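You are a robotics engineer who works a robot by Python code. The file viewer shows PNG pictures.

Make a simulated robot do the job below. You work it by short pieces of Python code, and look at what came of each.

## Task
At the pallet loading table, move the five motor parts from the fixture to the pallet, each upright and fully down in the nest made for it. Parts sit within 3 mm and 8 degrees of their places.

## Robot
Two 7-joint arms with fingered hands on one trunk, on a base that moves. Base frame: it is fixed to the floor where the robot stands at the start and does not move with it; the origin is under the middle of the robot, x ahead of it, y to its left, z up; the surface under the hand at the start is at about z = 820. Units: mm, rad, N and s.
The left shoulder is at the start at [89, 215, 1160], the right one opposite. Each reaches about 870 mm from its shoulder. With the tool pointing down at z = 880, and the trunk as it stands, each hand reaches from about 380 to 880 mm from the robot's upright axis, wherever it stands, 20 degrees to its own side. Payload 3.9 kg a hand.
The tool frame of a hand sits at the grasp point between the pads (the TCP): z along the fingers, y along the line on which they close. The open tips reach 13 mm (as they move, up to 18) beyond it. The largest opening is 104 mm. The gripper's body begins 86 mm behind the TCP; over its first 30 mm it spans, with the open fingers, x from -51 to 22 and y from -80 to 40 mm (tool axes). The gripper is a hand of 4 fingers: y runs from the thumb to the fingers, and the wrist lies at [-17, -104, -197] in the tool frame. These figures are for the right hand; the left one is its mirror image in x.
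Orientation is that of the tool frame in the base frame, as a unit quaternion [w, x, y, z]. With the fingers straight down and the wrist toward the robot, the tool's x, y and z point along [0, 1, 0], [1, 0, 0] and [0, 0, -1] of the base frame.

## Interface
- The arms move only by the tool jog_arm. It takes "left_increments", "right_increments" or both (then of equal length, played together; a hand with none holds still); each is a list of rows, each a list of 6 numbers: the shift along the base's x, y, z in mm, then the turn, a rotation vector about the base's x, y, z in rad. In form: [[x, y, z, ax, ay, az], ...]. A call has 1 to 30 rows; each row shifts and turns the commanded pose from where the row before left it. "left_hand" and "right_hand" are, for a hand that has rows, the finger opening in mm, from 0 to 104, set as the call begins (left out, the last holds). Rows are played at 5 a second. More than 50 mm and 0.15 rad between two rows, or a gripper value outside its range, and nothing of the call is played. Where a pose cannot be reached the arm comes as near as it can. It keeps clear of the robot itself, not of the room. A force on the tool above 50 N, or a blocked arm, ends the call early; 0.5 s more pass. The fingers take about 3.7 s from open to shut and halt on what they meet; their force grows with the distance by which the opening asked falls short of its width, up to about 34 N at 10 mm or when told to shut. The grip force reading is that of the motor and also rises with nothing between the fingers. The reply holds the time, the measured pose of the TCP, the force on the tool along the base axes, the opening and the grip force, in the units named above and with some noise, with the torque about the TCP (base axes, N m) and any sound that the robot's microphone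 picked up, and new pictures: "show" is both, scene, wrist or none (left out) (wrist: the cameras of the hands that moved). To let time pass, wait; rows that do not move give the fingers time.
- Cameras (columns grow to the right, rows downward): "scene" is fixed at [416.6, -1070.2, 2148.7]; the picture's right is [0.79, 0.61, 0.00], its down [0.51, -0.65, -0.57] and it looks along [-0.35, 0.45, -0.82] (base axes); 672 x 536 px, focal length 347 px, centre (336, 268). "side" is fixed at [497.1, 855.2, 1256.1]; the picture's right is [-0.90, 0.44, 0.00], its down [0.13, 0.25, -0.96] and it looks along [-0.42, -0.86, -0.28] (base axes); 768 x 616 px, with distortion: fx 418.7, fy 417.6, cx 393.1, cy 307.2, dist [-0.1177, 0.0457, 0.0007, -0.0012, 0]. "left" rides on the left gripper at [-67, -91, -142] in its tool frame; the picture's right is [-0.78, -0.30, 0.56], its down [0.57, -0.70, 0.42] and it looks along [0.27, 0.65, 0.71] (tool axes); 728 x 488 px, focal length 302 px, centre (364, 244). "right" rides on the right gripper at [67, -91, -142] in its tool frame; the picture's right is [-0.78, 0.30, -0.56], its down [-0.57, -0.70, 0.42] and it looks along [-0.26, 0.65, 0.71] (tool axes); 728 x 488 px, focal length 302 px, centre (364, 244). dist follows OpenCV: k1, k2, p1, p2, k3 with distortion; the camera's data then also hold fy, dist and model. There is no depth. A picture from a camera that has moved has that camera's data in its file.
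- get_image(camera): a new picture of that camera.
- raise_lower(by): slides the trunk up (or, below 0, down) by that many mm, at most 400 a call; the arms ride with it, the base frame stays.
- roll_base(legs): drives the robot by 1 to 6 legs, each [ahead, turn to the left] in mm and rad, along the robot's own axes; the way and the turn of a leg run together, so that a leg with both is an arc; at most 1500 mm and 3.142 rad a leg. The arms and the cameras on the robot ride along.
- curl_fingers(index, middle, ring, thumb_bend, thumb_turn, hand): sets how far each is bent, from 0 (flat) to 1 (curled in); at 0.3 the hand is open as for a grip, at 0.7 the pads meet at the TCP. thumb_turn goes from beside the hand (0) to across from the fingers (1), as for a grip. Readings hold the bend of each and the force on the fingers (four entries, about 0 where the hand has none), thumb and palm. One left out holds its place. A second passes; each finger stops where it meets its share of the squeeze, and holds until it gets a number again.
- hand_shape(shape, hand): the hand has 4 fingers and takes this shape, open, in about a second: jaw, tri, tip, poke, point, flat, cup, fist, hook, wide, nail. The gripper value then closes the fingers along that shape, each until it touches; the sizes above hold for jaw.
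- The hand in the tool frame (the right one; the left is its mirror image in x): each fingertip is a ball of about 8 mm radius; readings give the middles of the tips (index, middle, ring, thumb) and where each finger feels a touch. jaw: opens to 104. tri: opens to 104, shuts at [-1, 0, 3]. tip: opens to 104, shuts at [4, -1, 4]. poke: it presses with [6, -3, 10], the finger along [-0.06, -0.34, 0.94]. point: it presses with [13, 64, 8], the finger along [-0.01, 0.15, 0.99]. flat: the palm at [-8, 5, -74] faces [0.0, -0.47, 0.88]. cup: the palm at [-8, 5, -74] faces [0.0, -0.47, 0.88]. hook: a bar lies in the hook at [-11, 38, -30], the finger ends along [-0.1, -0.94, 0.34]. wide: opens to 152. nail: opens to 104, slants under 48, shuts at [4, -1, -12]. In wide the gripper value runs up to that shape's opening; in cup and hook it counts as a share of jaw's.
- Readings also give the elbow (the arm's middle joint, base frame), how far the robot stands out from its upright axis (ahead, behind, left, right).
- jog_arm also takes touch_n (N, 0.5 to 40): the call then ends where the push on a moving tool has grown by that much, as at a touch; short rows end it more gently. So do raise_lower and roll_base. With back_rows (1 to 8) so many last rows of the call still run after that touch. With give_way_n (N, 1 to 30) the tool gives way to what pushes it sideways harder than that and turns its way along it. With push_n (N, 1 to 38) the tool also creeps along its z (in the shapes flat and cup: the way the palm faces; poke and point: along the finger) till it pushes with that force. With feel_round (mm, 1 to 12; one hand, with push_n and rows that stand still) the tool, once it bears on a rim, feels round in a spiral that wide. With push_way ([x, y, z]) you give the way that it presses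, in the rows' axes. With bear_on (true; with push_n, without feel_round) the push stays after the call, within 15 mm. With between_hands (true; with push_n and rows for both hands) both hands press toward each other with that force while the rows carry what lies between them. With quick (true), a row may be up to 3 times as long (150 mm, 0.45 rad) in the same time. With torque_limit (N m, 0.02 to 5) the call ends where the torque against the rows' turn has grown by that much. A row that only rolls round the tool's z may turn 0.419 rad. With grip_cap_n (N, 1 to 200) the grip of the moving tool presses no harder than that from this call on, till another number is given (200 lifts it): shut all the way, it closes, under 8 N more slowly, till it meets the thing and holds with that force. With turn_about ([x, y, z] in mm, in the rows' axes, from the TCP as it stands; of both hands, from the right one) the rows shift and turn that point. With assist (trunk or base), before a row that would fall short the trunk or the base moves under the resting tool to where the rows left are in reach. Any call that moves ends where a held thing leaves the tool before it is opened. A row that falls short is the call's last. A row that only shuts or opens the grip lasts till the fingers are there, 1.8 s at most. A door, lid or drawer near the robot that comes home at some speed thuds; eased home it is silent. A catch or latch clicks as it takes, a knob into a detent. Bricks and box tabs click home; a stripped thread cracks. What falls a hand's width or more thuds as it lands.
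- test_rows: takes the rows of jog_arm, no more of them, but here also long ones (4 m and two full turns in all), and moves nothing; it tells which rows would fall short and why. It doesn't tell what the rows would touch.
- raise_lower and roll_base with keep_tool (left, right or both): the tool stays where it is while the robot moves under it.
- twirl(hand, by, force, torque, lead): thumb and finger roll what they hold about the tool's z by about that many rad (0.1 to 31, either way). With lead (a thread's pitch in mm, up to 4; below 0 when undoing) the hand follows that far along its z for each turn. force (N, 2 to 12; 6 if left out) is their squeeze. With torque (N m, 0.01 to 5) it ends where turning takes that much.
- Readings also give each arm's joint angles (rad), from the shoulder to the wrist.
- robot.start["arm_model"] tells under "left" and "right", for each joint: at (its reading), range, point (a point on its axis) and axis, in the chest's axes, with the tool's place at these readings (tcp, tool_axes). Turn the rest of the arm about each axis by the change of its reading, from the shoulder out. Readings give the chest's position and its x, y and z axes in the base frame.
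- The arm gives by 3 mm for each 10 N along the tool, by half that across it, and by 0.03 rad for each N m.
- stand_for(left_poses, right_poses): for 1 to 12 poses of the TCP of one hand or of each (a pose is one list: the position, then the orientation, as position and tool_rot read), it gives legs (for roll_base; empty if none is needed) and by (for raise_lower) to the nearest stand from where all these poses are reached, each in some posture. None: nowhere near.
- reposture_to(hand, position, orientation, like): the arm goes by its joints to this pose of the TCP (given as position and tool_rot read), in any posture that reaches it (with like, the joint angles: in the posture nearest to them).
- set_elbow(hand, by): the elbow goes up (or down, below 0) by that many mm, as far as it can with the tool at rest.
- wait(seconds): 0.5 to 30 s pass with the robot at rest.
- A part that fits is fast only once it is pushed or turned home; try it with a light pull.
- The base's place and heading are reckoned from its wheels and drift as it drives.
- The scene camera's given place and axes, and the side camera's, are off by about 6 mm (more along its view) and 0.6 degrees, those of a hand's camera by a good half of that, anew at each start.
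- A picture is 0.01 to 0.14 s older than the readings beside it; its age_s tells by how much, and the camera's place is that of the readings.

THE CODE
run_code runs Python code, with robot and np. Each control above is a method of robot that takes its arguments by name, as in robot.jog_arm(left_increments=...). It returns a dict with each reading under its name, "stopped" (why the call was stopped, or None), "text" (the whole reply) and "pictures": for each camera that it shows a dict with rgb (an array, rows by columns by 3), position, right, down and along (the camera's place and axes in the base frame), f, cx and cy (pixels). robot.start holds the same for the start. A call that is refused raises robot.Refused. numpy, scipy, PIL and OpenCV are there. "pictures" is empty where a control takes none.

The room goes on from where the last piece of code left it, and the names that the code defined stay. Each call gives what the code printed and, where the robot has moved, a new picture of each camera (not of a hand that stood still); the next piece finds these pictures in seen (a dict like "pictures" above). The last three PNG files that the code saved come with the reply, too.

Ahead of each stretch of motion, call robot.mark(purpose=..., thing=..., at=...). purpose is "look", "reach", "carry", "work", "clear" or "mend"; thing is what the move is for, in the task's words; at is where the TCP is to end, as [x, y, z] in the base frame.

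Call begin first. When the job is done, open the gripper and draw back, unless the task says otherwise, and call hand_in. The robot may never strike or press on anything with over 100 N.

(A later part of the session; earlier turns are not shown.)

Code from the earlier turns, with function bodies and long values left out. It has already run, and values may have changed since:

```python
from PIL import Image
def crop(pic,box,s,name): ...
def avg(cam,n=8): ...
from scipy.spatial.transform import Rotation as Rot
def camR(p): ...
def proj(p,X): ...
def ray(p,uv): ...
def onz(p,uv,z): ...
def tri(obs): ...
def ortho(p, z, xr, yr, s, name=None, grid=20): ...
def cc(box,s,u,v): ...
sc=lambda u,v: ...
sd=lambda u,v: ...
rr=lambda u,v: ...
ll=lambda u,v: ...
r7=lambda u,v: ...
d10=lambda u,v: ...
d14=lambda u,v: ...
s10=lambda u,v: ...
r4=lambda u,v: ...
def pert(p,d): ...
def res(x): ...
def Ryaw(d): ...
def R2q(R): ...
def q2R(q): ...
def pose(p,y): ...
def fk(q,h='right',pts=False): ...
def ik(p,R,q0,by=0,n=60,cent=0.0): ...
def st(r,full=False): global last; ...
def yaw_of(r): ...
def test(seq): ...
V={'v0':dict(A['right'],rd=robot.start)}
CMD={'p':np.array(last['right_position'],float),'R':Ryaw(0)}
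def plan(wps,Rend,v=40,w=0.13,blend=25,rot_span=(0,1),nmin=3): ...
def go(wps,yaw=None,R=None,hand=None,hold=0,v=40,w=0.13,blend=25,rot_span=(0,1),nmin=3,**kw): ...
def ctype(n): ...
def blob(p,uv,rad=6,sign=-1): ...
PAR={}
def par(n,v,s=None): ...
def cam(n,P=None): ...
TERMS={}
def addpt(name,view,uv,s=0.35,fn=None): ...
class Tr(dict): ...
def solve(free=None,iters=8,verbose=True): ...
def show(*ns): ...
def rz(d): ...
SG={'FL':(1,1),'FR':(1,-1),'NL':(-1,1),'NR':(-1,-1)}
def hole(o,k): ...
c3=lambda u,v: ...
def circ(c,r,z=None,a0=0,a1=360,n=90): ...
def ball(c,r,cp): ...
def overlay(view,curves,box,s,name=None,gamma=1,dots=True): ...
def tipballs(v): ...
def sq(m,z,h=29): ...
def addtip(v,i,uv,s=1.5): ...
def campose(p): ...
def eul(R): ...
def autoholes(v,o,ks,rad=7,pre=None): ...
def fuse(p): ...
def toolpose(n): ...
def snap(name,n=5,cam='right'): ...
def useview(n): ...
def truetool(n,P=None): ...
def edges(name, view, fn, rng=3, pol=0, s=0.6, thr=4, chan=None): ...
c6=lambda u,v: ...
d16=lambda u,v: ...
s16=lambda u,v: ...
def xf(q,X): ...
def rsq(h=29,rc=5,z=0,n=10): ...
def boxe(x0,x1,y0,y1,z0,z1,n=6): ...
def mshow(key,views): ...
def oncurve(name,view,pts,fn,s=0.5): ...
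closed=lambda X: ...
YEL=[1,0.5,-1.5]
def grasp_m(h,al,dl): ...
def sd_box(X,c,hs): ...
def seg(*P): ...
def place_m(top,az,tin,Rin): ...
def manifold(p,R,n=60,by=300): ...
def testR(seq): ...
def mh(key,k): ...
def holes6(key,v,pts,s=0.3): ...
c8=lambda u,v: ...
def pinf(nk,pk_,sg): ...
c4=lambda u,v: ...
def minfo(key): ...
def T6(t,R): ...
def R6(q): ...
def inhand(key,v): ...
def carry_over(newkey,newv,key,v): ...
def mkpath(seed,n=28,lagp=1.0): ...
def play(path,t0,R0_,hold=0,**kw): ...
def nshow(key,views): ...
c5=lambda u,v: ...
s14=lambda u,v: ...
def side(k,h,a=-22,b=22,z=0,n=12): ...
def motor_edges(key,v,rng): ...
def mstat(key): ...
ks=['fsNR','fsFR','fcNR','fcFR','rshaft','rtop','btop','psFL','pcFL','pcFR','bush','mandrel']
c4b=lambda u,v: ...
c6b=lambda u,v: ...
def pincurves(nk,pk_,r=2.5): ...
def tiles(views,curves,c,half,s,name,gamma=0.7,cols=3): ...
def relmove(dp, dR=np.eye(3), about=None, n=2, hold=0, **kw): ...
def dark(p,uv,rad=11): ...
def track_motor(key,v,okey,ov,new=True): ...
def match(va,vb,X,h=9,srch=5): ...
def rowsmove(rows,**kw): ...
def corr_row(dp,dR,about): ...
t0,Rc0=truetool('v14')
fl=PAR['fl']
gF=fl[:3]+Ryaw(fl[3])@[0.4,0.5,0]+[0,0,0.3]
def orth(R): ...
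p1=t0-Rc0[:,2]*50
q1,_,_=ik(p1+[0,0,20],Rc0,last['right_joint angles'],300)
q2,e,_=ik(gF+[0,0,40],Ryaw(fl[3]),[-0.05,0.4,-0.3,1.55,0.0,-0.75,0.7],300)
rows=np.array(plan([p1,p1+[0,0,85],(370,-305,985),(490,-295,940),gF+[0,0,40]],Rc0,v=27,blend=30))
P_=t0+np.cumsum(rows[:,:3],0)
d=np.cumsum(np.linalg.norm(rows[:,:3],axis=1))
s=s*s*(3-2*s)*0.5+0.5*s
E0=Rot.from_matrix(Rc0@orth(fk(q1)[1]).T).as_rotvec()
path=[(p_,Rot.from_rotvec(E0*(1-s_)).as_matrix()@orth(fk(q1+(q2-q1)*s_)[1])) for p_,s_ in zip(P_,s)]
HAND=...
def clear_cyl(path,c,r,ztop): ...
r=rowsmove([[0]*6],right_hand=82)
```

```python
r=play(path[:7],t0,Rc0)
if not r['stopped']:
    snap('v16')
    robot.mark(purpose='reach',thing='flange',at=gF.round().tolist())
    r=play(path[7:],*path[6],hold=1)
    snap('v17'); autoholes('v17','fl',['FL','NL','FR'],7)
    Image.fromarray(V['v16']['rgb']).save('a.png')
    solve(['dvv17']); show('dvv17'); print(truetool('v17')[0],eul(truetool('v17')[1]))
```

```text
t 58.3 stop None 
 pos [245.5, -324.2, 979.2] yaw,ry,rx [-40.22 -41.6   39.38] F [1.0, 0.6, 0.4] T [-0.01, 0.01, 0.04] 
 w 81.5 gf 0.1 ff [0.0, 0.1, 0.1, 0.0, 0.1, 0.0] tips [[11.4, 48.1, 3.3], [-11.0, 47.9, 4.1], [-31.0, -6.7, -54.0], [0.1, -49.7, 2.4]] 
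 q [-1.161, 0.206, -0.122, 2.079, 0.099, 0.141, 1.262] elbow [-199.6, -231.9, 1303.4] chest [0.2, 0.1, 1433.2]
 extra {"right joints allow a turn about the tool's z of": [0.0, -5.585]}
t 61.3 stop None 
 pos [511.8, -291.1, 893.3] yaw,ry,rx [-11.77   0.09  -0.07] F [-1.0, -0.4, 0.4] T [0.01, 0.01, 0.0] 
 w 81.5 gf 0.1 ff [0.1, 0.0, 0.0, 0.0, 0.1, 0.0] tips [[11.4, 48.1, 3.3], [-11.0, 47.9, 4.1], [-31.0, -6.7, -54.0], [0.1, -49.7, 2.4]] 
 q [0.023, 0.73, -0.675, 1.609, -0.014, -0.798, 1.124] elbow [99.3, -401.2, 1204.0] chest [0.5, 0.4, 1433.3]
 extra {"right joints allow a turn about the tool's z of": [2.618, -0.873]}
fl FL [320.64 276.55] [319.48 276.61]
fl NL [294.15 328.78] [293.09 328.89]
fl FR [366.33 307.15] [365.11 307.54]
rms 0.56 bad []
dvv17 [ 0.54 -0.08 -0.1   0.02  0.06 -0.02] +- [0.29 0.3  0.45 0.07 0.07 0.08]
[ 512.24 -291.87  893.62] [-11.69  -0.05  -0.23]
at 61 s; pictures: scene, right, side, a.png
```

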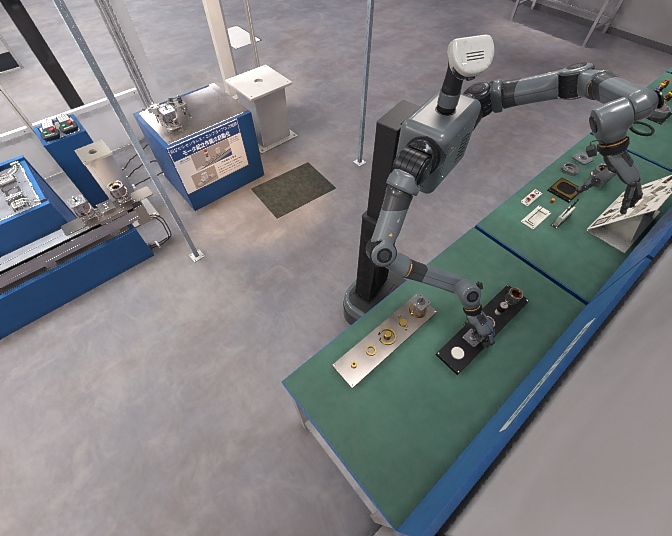

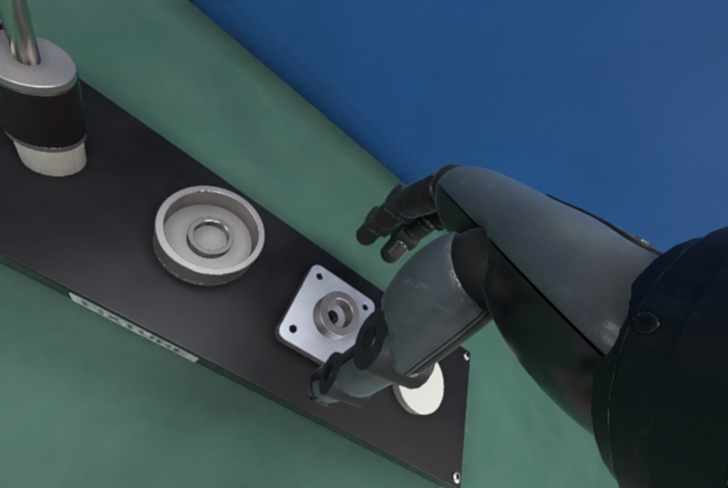

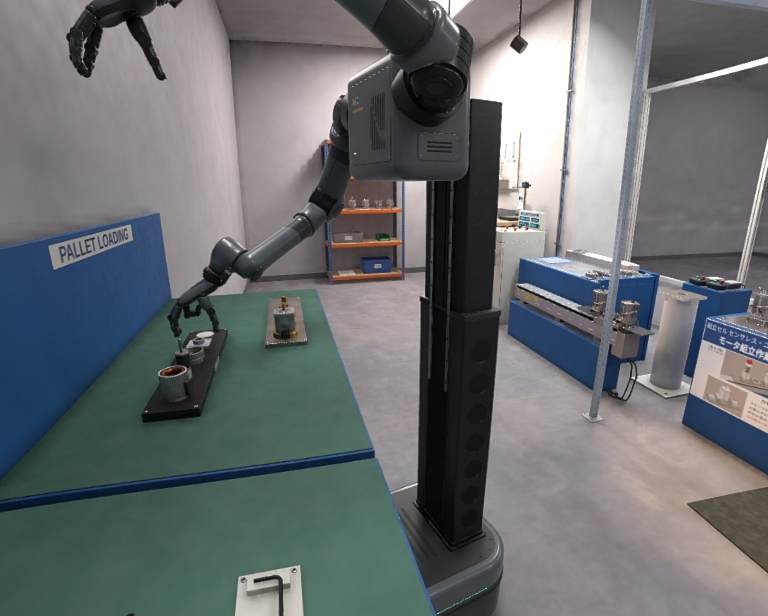

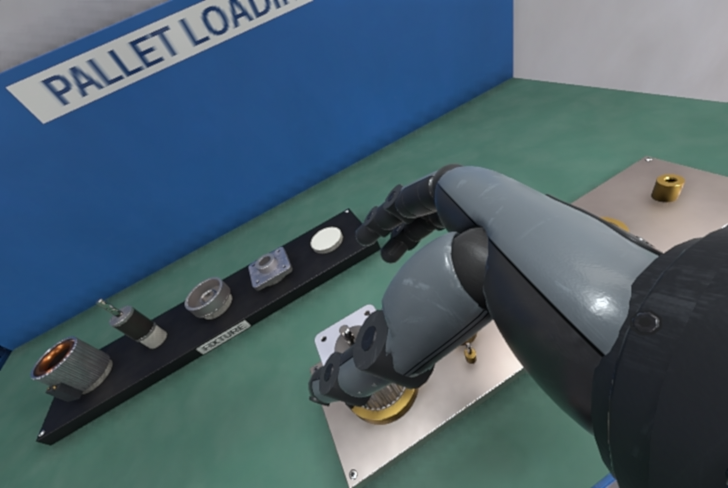

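```python
show('fcNR','fl')
CMD['p'],CMD['R']=truetool('v17')
r=go([gF],yaw=fl[3],v=14,hold=1)
snap('v18'); autoholes('v18','fl',['FL','NL'],8); solve(['dvv18']); t,R=truetool('v18'); e=R.T@(PAR['fl'][:3]-t); print('flange in tool',e,eul(R))
if np.abs(e-[-0.4,-0.5,0.2]).max()<1.6 and not r['stopped']:
    r=rowsmove([[0]*6]*9,right_hand=46,grip_cap_n=9)
    snap('v19'); crop(V['v19'],(240,190,460,420),4,'a.png')
```

```text
fcNR [ 428.22 -431.37  839.61] +- [0.47 0.53 0.78]
fl [ 511.5  -293.73  855.59  -11.69] +- [0.35 0.37 0.63 0.11]
rows 5 target [ 512.07 -293.44  855.89]
t 62.5 stop None 
 pos [513.2, -294.4, 856.1] yaw,ry,rx [-11.77  -0.07  -0.09] F [0.1, 0.0, 0.1] T [-0.03, 0.01, 0.02] 
 w 81.5 gf 0.0 ff [0.0, 0.1, 0.1, 0.0, 0.0, 0.0] tips [[11.4, 48.1, 3.3], [-11.0, 47.9, 4.1], [-31.0, -6.7, -54.0], [0.1, -49.7, 2.4]] 
 q [0.037, 0.658, -0.688, 1.457, -0.077, -0.702, 1.143] elbow [102.3, -387.5, 1193.4] chest [0.4, 0.4, 1433.3]
 extra {"right joints allow a turn about the tool's z of": [2.269, -0.873]}
fl FL [343.38 256.12] [343.08 255.69]
fl NL [316.12 314.11] [316.17 313.14]
rms 0.61 bad []
flange in tool [ 0.14 -1.43  0.87] [-11.72  -0.07  -0.17]
t 65.3 stop None 
 pos [513.1, -294.3, 856.1] yaw,ry,rx [-11.77  -0.07  -0.09] F [0.1, -0.5, 0.4] T [0.01, 0.01, 0.01] 
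 w 52.5 gf 8.6 ff [5.1, 3.8, 0.1, 0.0, 8.9, 0.1] tips [[9.6, 32.7, 4.4], [-11.1, 32.9, 4.0], [-29.7, -4.7, -64.4], [0.0, -37.1, 3.3]] 
 q [0.037, 0.658, -0.688, 1.457, -0.077, -0.702, 1.145] elbow [102.3, -387.5, 1193.4] chest [0.4, 0.2, 1433.3]
 extra {'right_mean force': [-0.05, 0.07, 0.19], 'right_touch': [[10.0, 27.6, 4.1], [-10.7, 27.2, 4.5], None, [-1.1, -30.8, 2.9]], "right joints allow a turn about the tool's z of": [2.269, -0.873]}
at 65 s; pictures: scene, right, side, a.png
```

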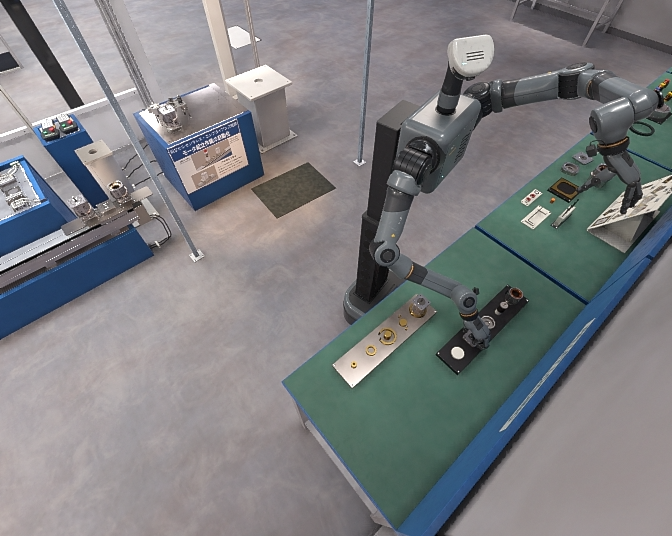

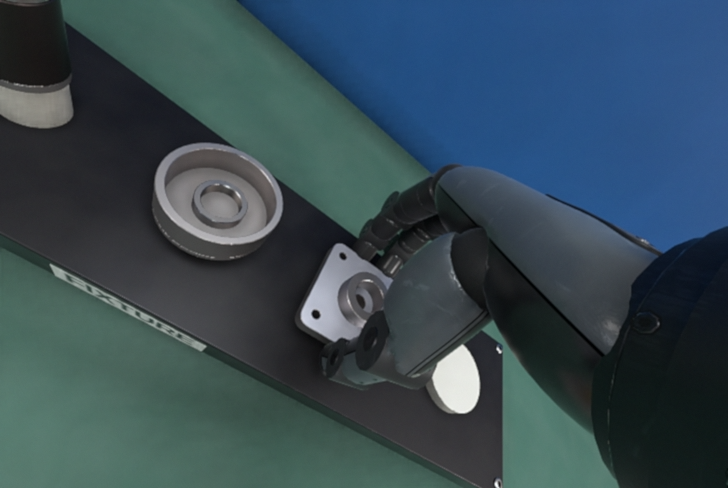

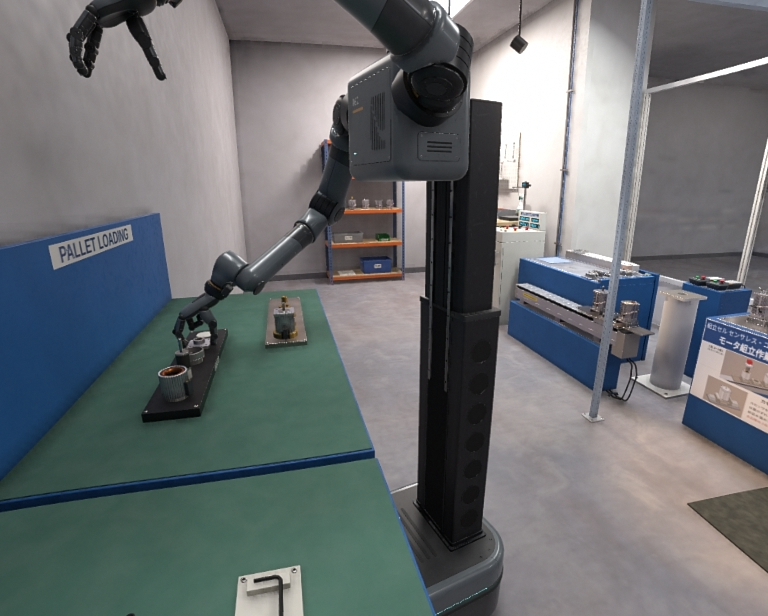

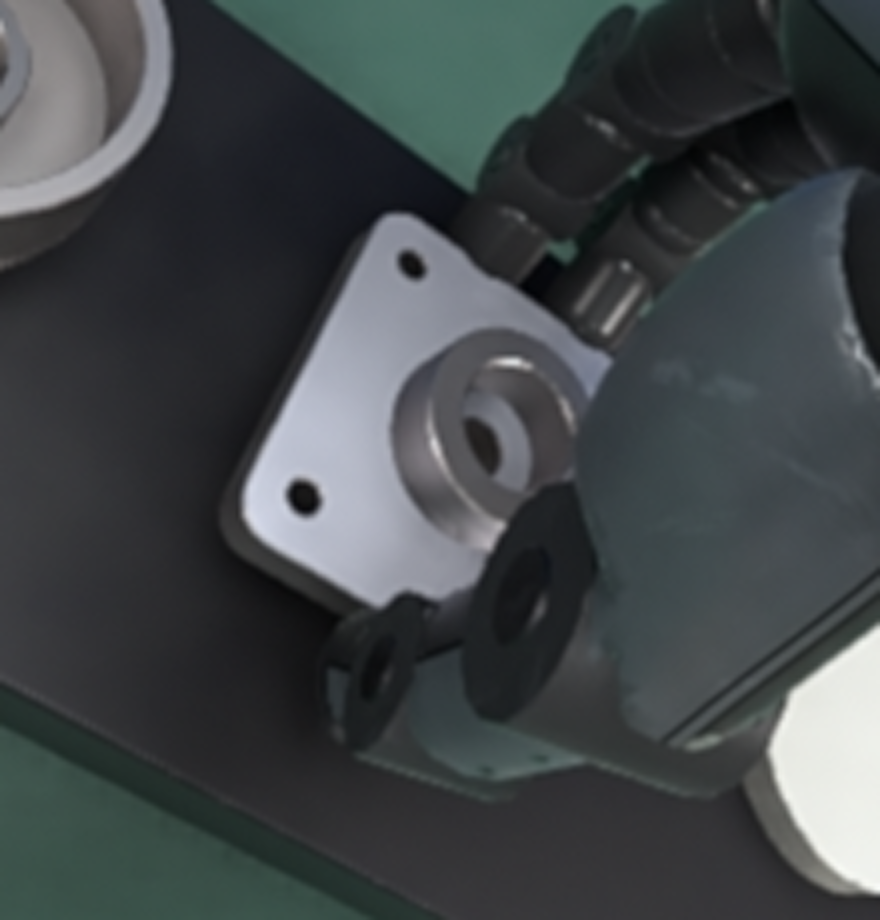

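```python
useview('v16')
par('nF',[254.8,-400,845.8,-30.7]); par('nFd',[16,860],[2,5])
def pinF(sg,z=None): return lambda P:np.r_[P['nF'][:2]+sg*np.sqrt(2)*P['hp'][0]*np.array([np.cos(np.radians(P['nF'][3])),np.sin(np.radians(P['nF'][3]))]),P['nFd'][1] if z is None else z(P)]
def nFcurves():
    o=[circ(PAR['nF'],PAR['nFd'][0],n=40),circ(PAR['nF'],PAR['nFd'][0],PAR['pcFL'][2],n=40)]
    for s_ in(1,-1): c=pinF(s_)(PAR); o+=[circ(c,1.8,n=10),circ(c,4.5,PAR['nF'][2],n=14)]
    return o
print(PAR['post1'],PAR['post2'],PAR['pad'])
tiles(['v5','v6','v10','v16','D5','S1'],nFcurves(),np.array([240,-392,846.]),26,9,'a.png')
overlay('v0',nFcurves(),(50,425,150,488),12,'b.png',1.5)
overlay('v16',[PAR[k] for k in ks+['fsNL','stop']]+[circ(PAR['nM'],PAR['nMr'][1],PAR['pcFL'][2])],(0,140,728,488),2,'c.png')
```

```text
[ 280.14 -415.6   843.47] [ 229.13 -385.13  843.48] [ 255.83 -401.3   845.7 ]
at 65 s; pictures: a.png, b.png, c.png
```

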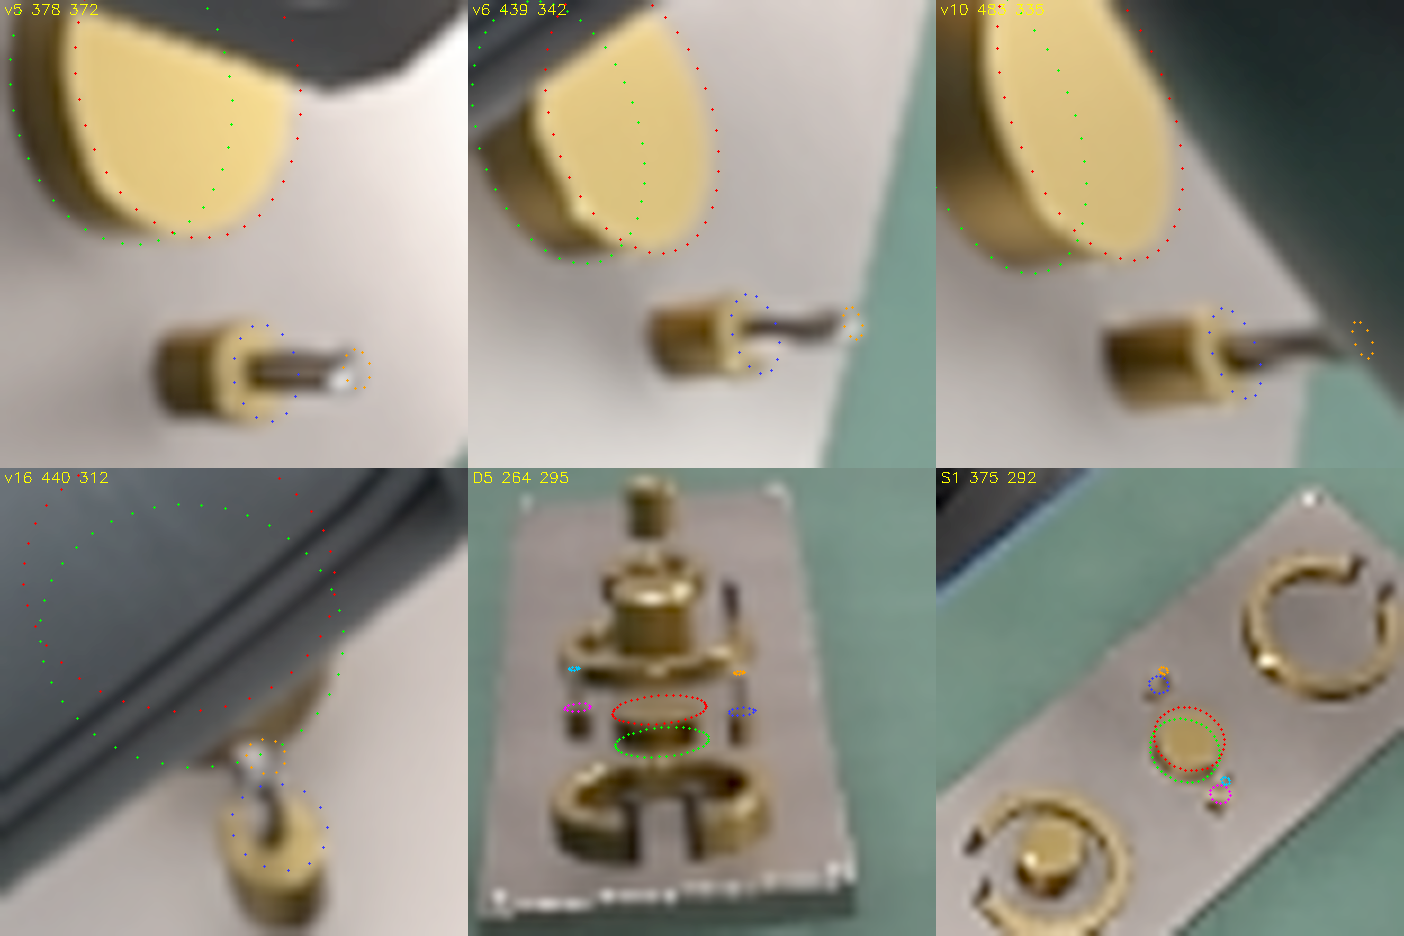

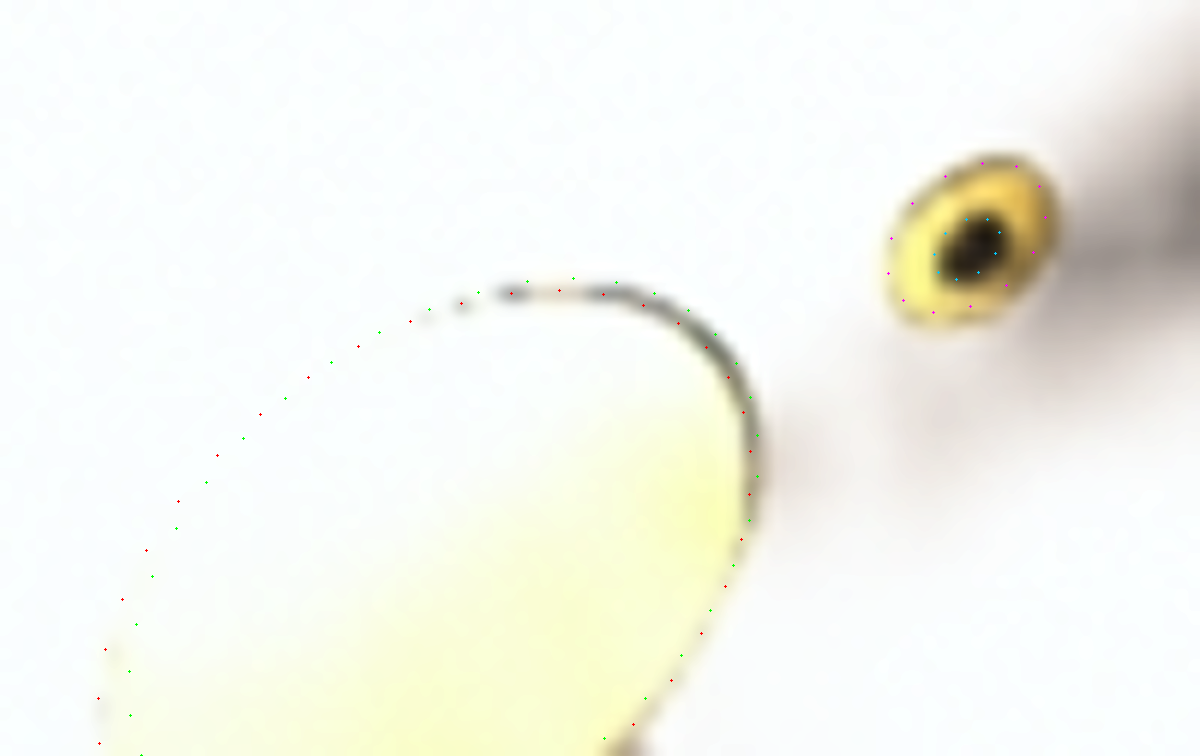

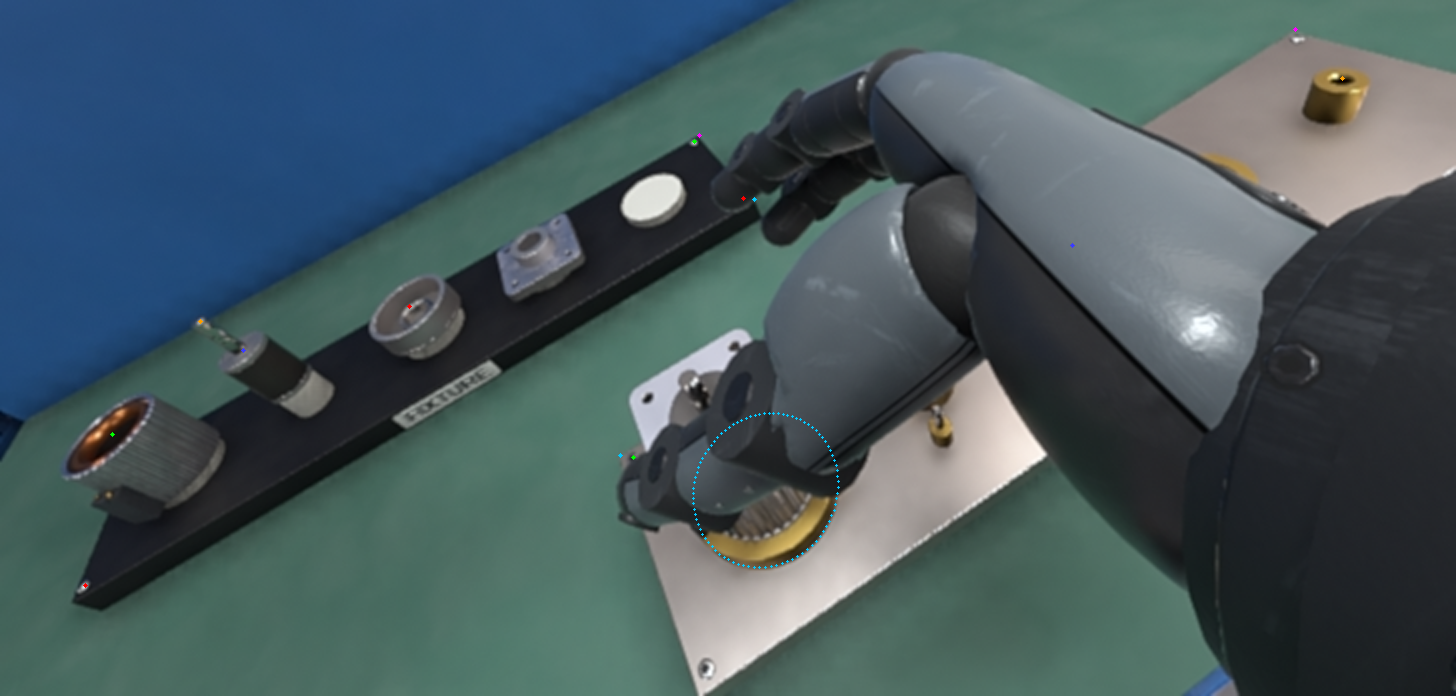

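```python
def tl(x0,y0,s,u,v,w): return np.array([x0+(u%w)/s,y0+(v%w)/s])
for k in list(TERMS):
    if k[0] in('post1','post2','pad') or k==('level','post'): del TERMS[k]
for k in('post1','post2','pad'): PAR.pop(k)
zt=lambda P:P['nF'][2]
PAR['nF'][2]=843.8
addpt('pinF1','v0',cc((50,425),12,976,249),0.25,pinF(1,lambda P:P['nF'][2]+7)); addpt('postF1','v0',cc((50,425),12,972,244),0.3,pinF(1,lambda P:P['nF'][2]-4))
addpt('pinF2','v5',tl(378,372,9,342,373,468),0.4,pinF(-1)); addpt('postF2','v5',tl(378,372,9,254,372,468),0.4,pinF(-1,zt))
addpt('pinF2','v6',tl(439,342,9,850,325,468),0.5,pinF(-1)); addpt('postF2','v6',tl(439,342,9,742,333,468),0.5,pinF(-1,zt))
addpt('pinF2','v16',tl(440,312,9,254,762,468),0.4,pinF(-1)); addpt('postF2','v16',tl(440,312,9,269,833,468),0.4,pinF(-1,zt))
addpt('fsNL','v16',cc((0,140),2,84,587),0.6); addpt('fsFR','v16',cc((0,140),2,694,142),0.6); addpt('bush','v16',cc((0,140),2,1341,79),0.6)
for rng in (2.5,1.5):
    edges('nMob','v16',lambda P:circ(P['nM'],P['nMr'][1],z=P['pcFL'][2],a0=125,a1=200,n=14),rng,chan=YEL)
    for v,(a0,a1) in {'v5':(50,195),'v6':(70,240),'v10':(30,190)}.items():
        edges('pad',v,lambda P,a0=a0,a1=a1:circ(P['nF'],P['nFd'][0],a0=a0,a1=a1,n=16),rng,chan=YEL)
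    solve(iters=3)
show('nF','nFd','nM','mntR','pcFL','hp')
tiles(['v5','v6','v10','v16','D5','S1'],nFcurves(),np.array([240,-392,846.]),26,9,'a.png')
nF=PAR['nF']; yF=nF[3]+45
t,R=truetool('v18'); ein=R.T@(PAR['fl'][:3]-t)
pF=np.r_[nF[:2],nF[2]+7]-Ryaw(yF)@ein; print(pF,yF)
robot.mark(purpose='carry',thing='flange',at=pF.round().tolist())
CMD['p']=t.copy(); CMD['R']=R
r=go([t+[0,0,38],(390,-395,895),(290,-404,890),pF+[0,0,32]],yaw=yF,v=25,blend=22,rot_span=(0.1,0.85),hold=2)
snap('v20'); useview('v20'); overlay('v20',nFcurves(),(220,200,440,440),5,'b.png')
```

```text
rms 0.61 bad [(('pcFL', 'v6'), 3.3), (('nMob', 'v16'), 4.4)]
rms 0.59 bad [(('pcFL', 'v6'), 3.4), (('nMob', 'v16'), 3.0)]
nF [ 254.6  -399.76  844.27  -31.88] +- [0.46 0.44 0.49 0.4 ]
nFd [ 16.04 859.24] +- [0.15 0.6 ]
nM [ 273.63 -309.19  846.94] +- [0.41 0.38 0.43]
mntR [ 2.27  1.52 -1.2  -0.17 -0.14 -0.01] +- [0.43 0.34 0.55 0.06 0.07 0.08]
pcFL [ 342.03 -262.19  834.05] +- [0.44 0.42 0.46]
hp [20.99] +- [0.05]
[ 256.07 -399.68  852.01] 13.115651540037994
rows 19 target [ 256.07 -399.68  884.01]
t 69.2 stop None 
 pos [254.8, -399.9, 883.9] yaw,ry,rx [13.07 -0.09 -0.07] F [0.5, 0.1, -1.0] T [-0.01, -0.01, -0.04] 
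 w 52.5 gf 8.7 ff [5.0, 3.9, 0.1, 0.1, 8.9, 0.0] tips [[9.6, 32.7, 4.4], [-11.1, 32.9, 4.0], [-29.7, -4.7, -64.4], [0.0, -37.1, 3.3]] 
 q [-0.803, 1.04, -0.346, 1.824, -0.14, -0.065, 0.866] elbow [-79.7, -452.8, 1328.3] chest [0.4, 0.1, 1433.7]
 extra {'right_mean force': [0.2, 0.01, -1.21], 'right_touch': [[9.9, 26.8, 3.7], [-11.8, 26.7, 4.0], None, [0.0, -30.9, 2.8]], "right joints allow a turn about the tool's z of": [1.571, -4.887]}
at 69 s; pictures: scene, right, side, a.png, b.png
```

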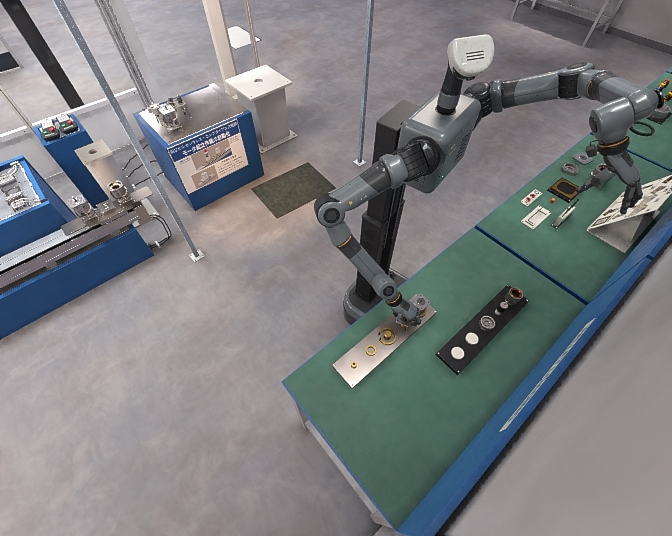

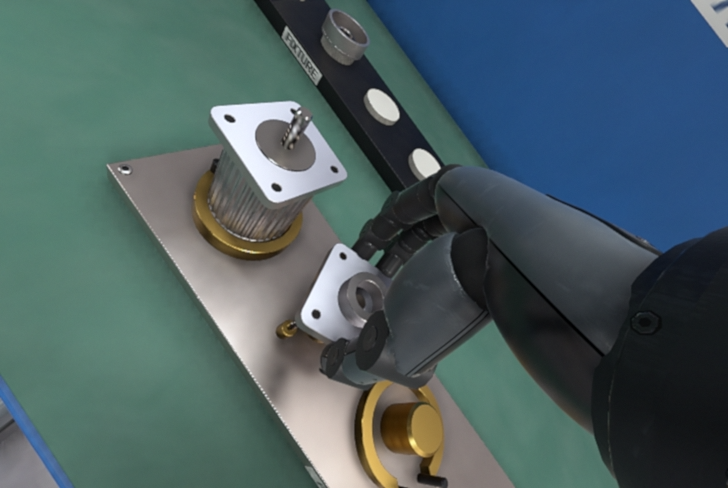

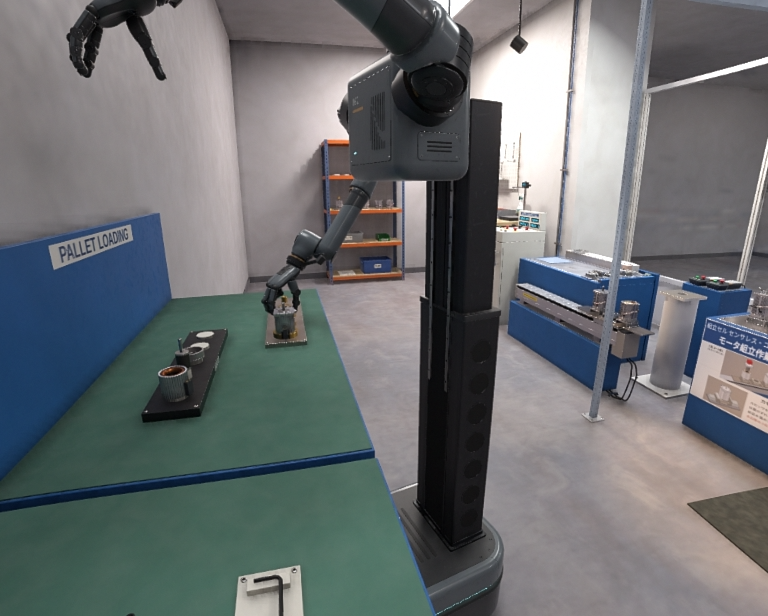

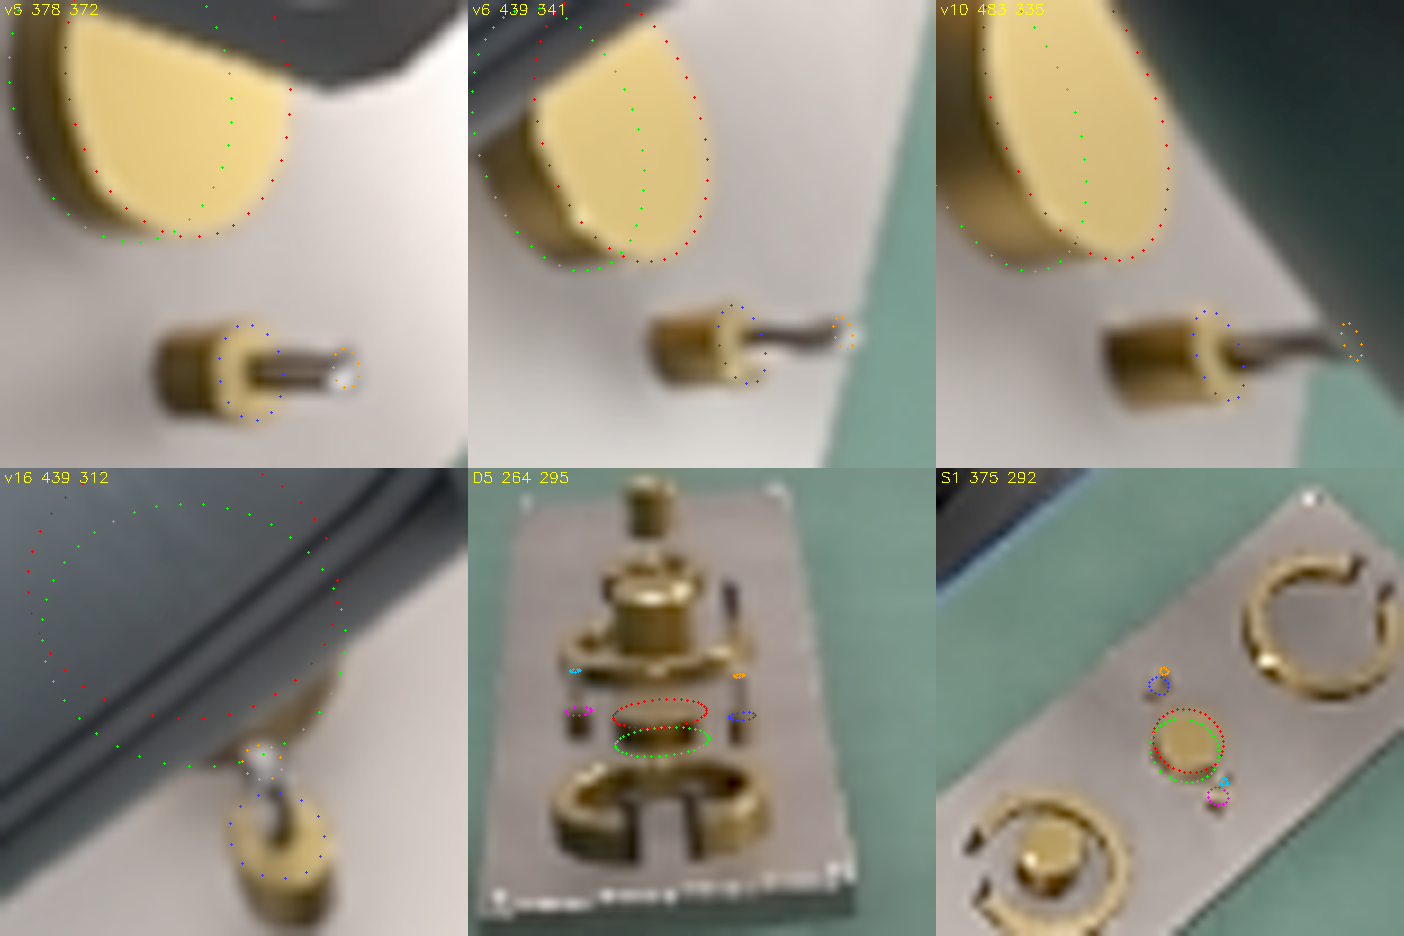

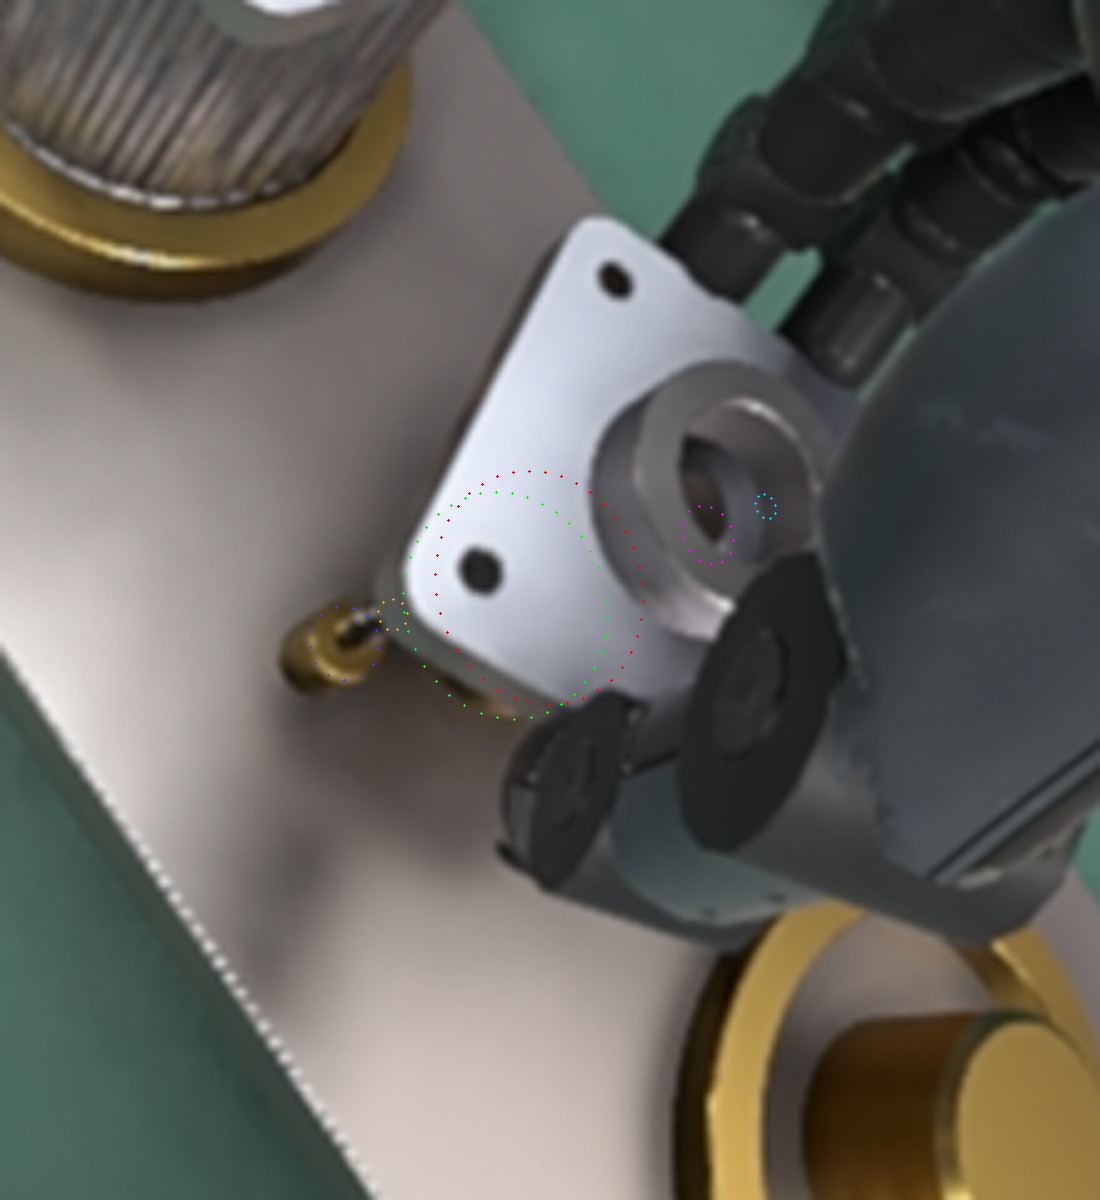

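```python
c5=lambda u,v:cc((220,200),5,u,v)
par('be',PAR['btop']); par('ber',[28,24.3],[1,1])
def azc(v,c): d=cam(v)['position']-c[:3]; return np.degrees(np.arctan2(d[1],d[0]))
useview('v19')
for rng in (3,1.5):
    for v in ['v1','v3','v4','v17','v18','v19','L']:
        a=azc(v,PAR['be'])
        edges('beo',v,lambda P,a=a:circ(P['be'],P['ber'][0],a0=a+80,a1=a+280,n=20),rng,pol=-1,thr=8)
        edges('beo2',v,lambda P,a=a:circ(P['be'],P['ber'][0]-0.2,a0=a-70,a1=a+70,n=12),rng,pol=-1,thr=8)
    solve(['be','ber','dvv19','dvv18','dvv17'])
show('be','ber')
def held(key,v): 
    def f(P,X): t,R=truetool(v,P); return xf(P[key],X)@R.T+t
    return f
t,R=truetool('v19'); PAR['fin']=T6(R.T@(PAR['fl'][:3]-t),R.T@rz(PAR['fl'][3]))
def flange_obs(key,v):
    H=held(key,v)
    for k in ['FL','NL']:
        fn=lambda P,k=k:H(P,[SG[k][0]*P['hp'][0],SG[k][1]*P['hp'][0],0]); u=dark(V[v],proj(cam(v),fn(PAR))); print(v,k,u); addpt(key+k,v,u,0.2,fn)
flange_obs('fin','v19'); flange_obs('fin','v20')
TERMS[('finlevel','v19')]=lambda P,C:(held('fin','v19')(P,[[20,0,0],[-10,17,0],[-10,-17,0]])[:,2]-P['fl'][2])/0.1
par('nS',[235.5,-490,843.5]); par('nSd',[29,36,14.5,863.5],[1,1,1,2])
addpt('postF2','v20',c5(342,641),0.4,pinF(-1,zt))
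par('moN',[273.6,-309.3,908,-102.7])
for v in ['v15','v20']:
    for k in SG:
        u=proj(cam(v),hole('moN',k)(PAR))
        if v=='v20' and np.linalg.norm(u-[296,112])<12: continue
        addpt('moN'+k,v,dark(V[v],u),0.3,hole('moN',k))
for rng in (3,1.5):
    a=azc('v20',PAR['nM'])
    edges('nMob','v20',lambda P,a=a:circ(P['nM'],P['nMr'][1],z=P['pcFL'][2],a0=a-70,a1=a+70,n=16),rng,pol=1)
    a=azc('v20',PAR['nS'])
    edges('nSob','v20',lambda P,a=a:circ(P['nS'],P['nSd'][1],z=P['pcFL'][2],a0=a-50,a1=a+55,n=14),rng,pol=1)
    edges('nSi','v20',lambda P,a=a:circ(P['nS'],P['nSd'][0],a0=a-75,a1=a+65,n=16),rng+1,pol=1,chan=YEL)
    solve(iters=3)
show('nF','nS','nSd','moN','dvv20','mntR','be')
def fstat(v,key='fin'):
    H=held(key,v); c=H(PAR,[0,0,-7]); ax=H(PAR,[0,0,-6])-c; ex=H(PAR,[1,0,-7])-c; h=PAR['hp'][0]
    o2=H(PAR,[-h,h,-7])-pinF(-1)(PAR); o1=H(PAR,[h,-h,-7])-pinF(1)(PAR)
    yaw=np.degrees(np.arctan2(ex[1],ex[0]))
    print('bottom',c,'off',c[:2]-PAR['nF'][:2],'tilt',np.degrees(ax[:2]),'yaw err',yaw-PAR['nF'][3]-45,'hole-pin',o1,o2); return c,yaw
fstat('v20')
nS=PAR['nS']; dS=PAR['nSd']
overlay('v20',[circ(nS,dS[0]),circ(nS,dS[1]),circ(nS,dS[2],dS[3]),circ(nS,dS[2],PAR['pcFL'][2]),circ(nS,dS[1],PAR['pcFL'][2])],(345,370,465,488),9,'a.png')
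overlay('v20',nFcurves()+[held('fin','v20')(PAR,rsq()),held('fin','v20')(PAR,rsq(z=-7))],(265,235,375,355),10,'b.png',0.7)
```

```text
rms 0.95 bad [(('beo', 'v18'), 6.3), (('beo', 'v19'), 6.3)]
rms 0.48 bad []
be [ 530.37 -203.3   870.44] +- [0.09 0.08 0.17]
ber [28.23 24.3 ] +- [0.04 1.  ]
v19 FL [342.95 256.32]
v19 NL [315.98 314.51]
v20 FL [343.14 256.23]
v20 NL [316.24 314.4 ]
rms 0.58 bad [(('pcFL', 'v6'), 3.6), (('nSob', 'v20'), 4.4)]
rms 0.57 bad [(('pcFL', 'v6'), 3.6)]
nF [ 254.55 -399.64  844.3   -32.11] +- [0.39 0.37 0.47 0.35]
nS [ 236.13 -489.72  844.13] +- [0.67 0.8  1.17]
nSd [ 28.8   35.68  14.5  863.5 ] +- [0.34 0.64 1.   2.  ]
moN [ 273.36 -308.68  908.88 -102.9 ] +- [0.42 0.33 0.51 0.17]
dvv20 [-0.05  0.04  0.2   0.02  0.01 -0.01] +- [0.38 0.39 0.41 0.08 0.08 0.08]
mntR [ 1.97  1.41 -1.23 -0.21 -0.09 -0.04] +- [0.35 0.3  0.51 0.06 0.06 0.07]
be [ 530.59 -203.28  869.97] +- [0.34 0.35 0.5 ]
bottom [ 253.83 -400.08  875.82] off [-0.73 -0.44] tilt [-0.05 -0.05] yaw err 0.5161672538824433 hole-pin [-0.59 -0.21 16.44] [-0.87 -0.66 16.43]
at 69 s; pictures: a.png, b.png
```

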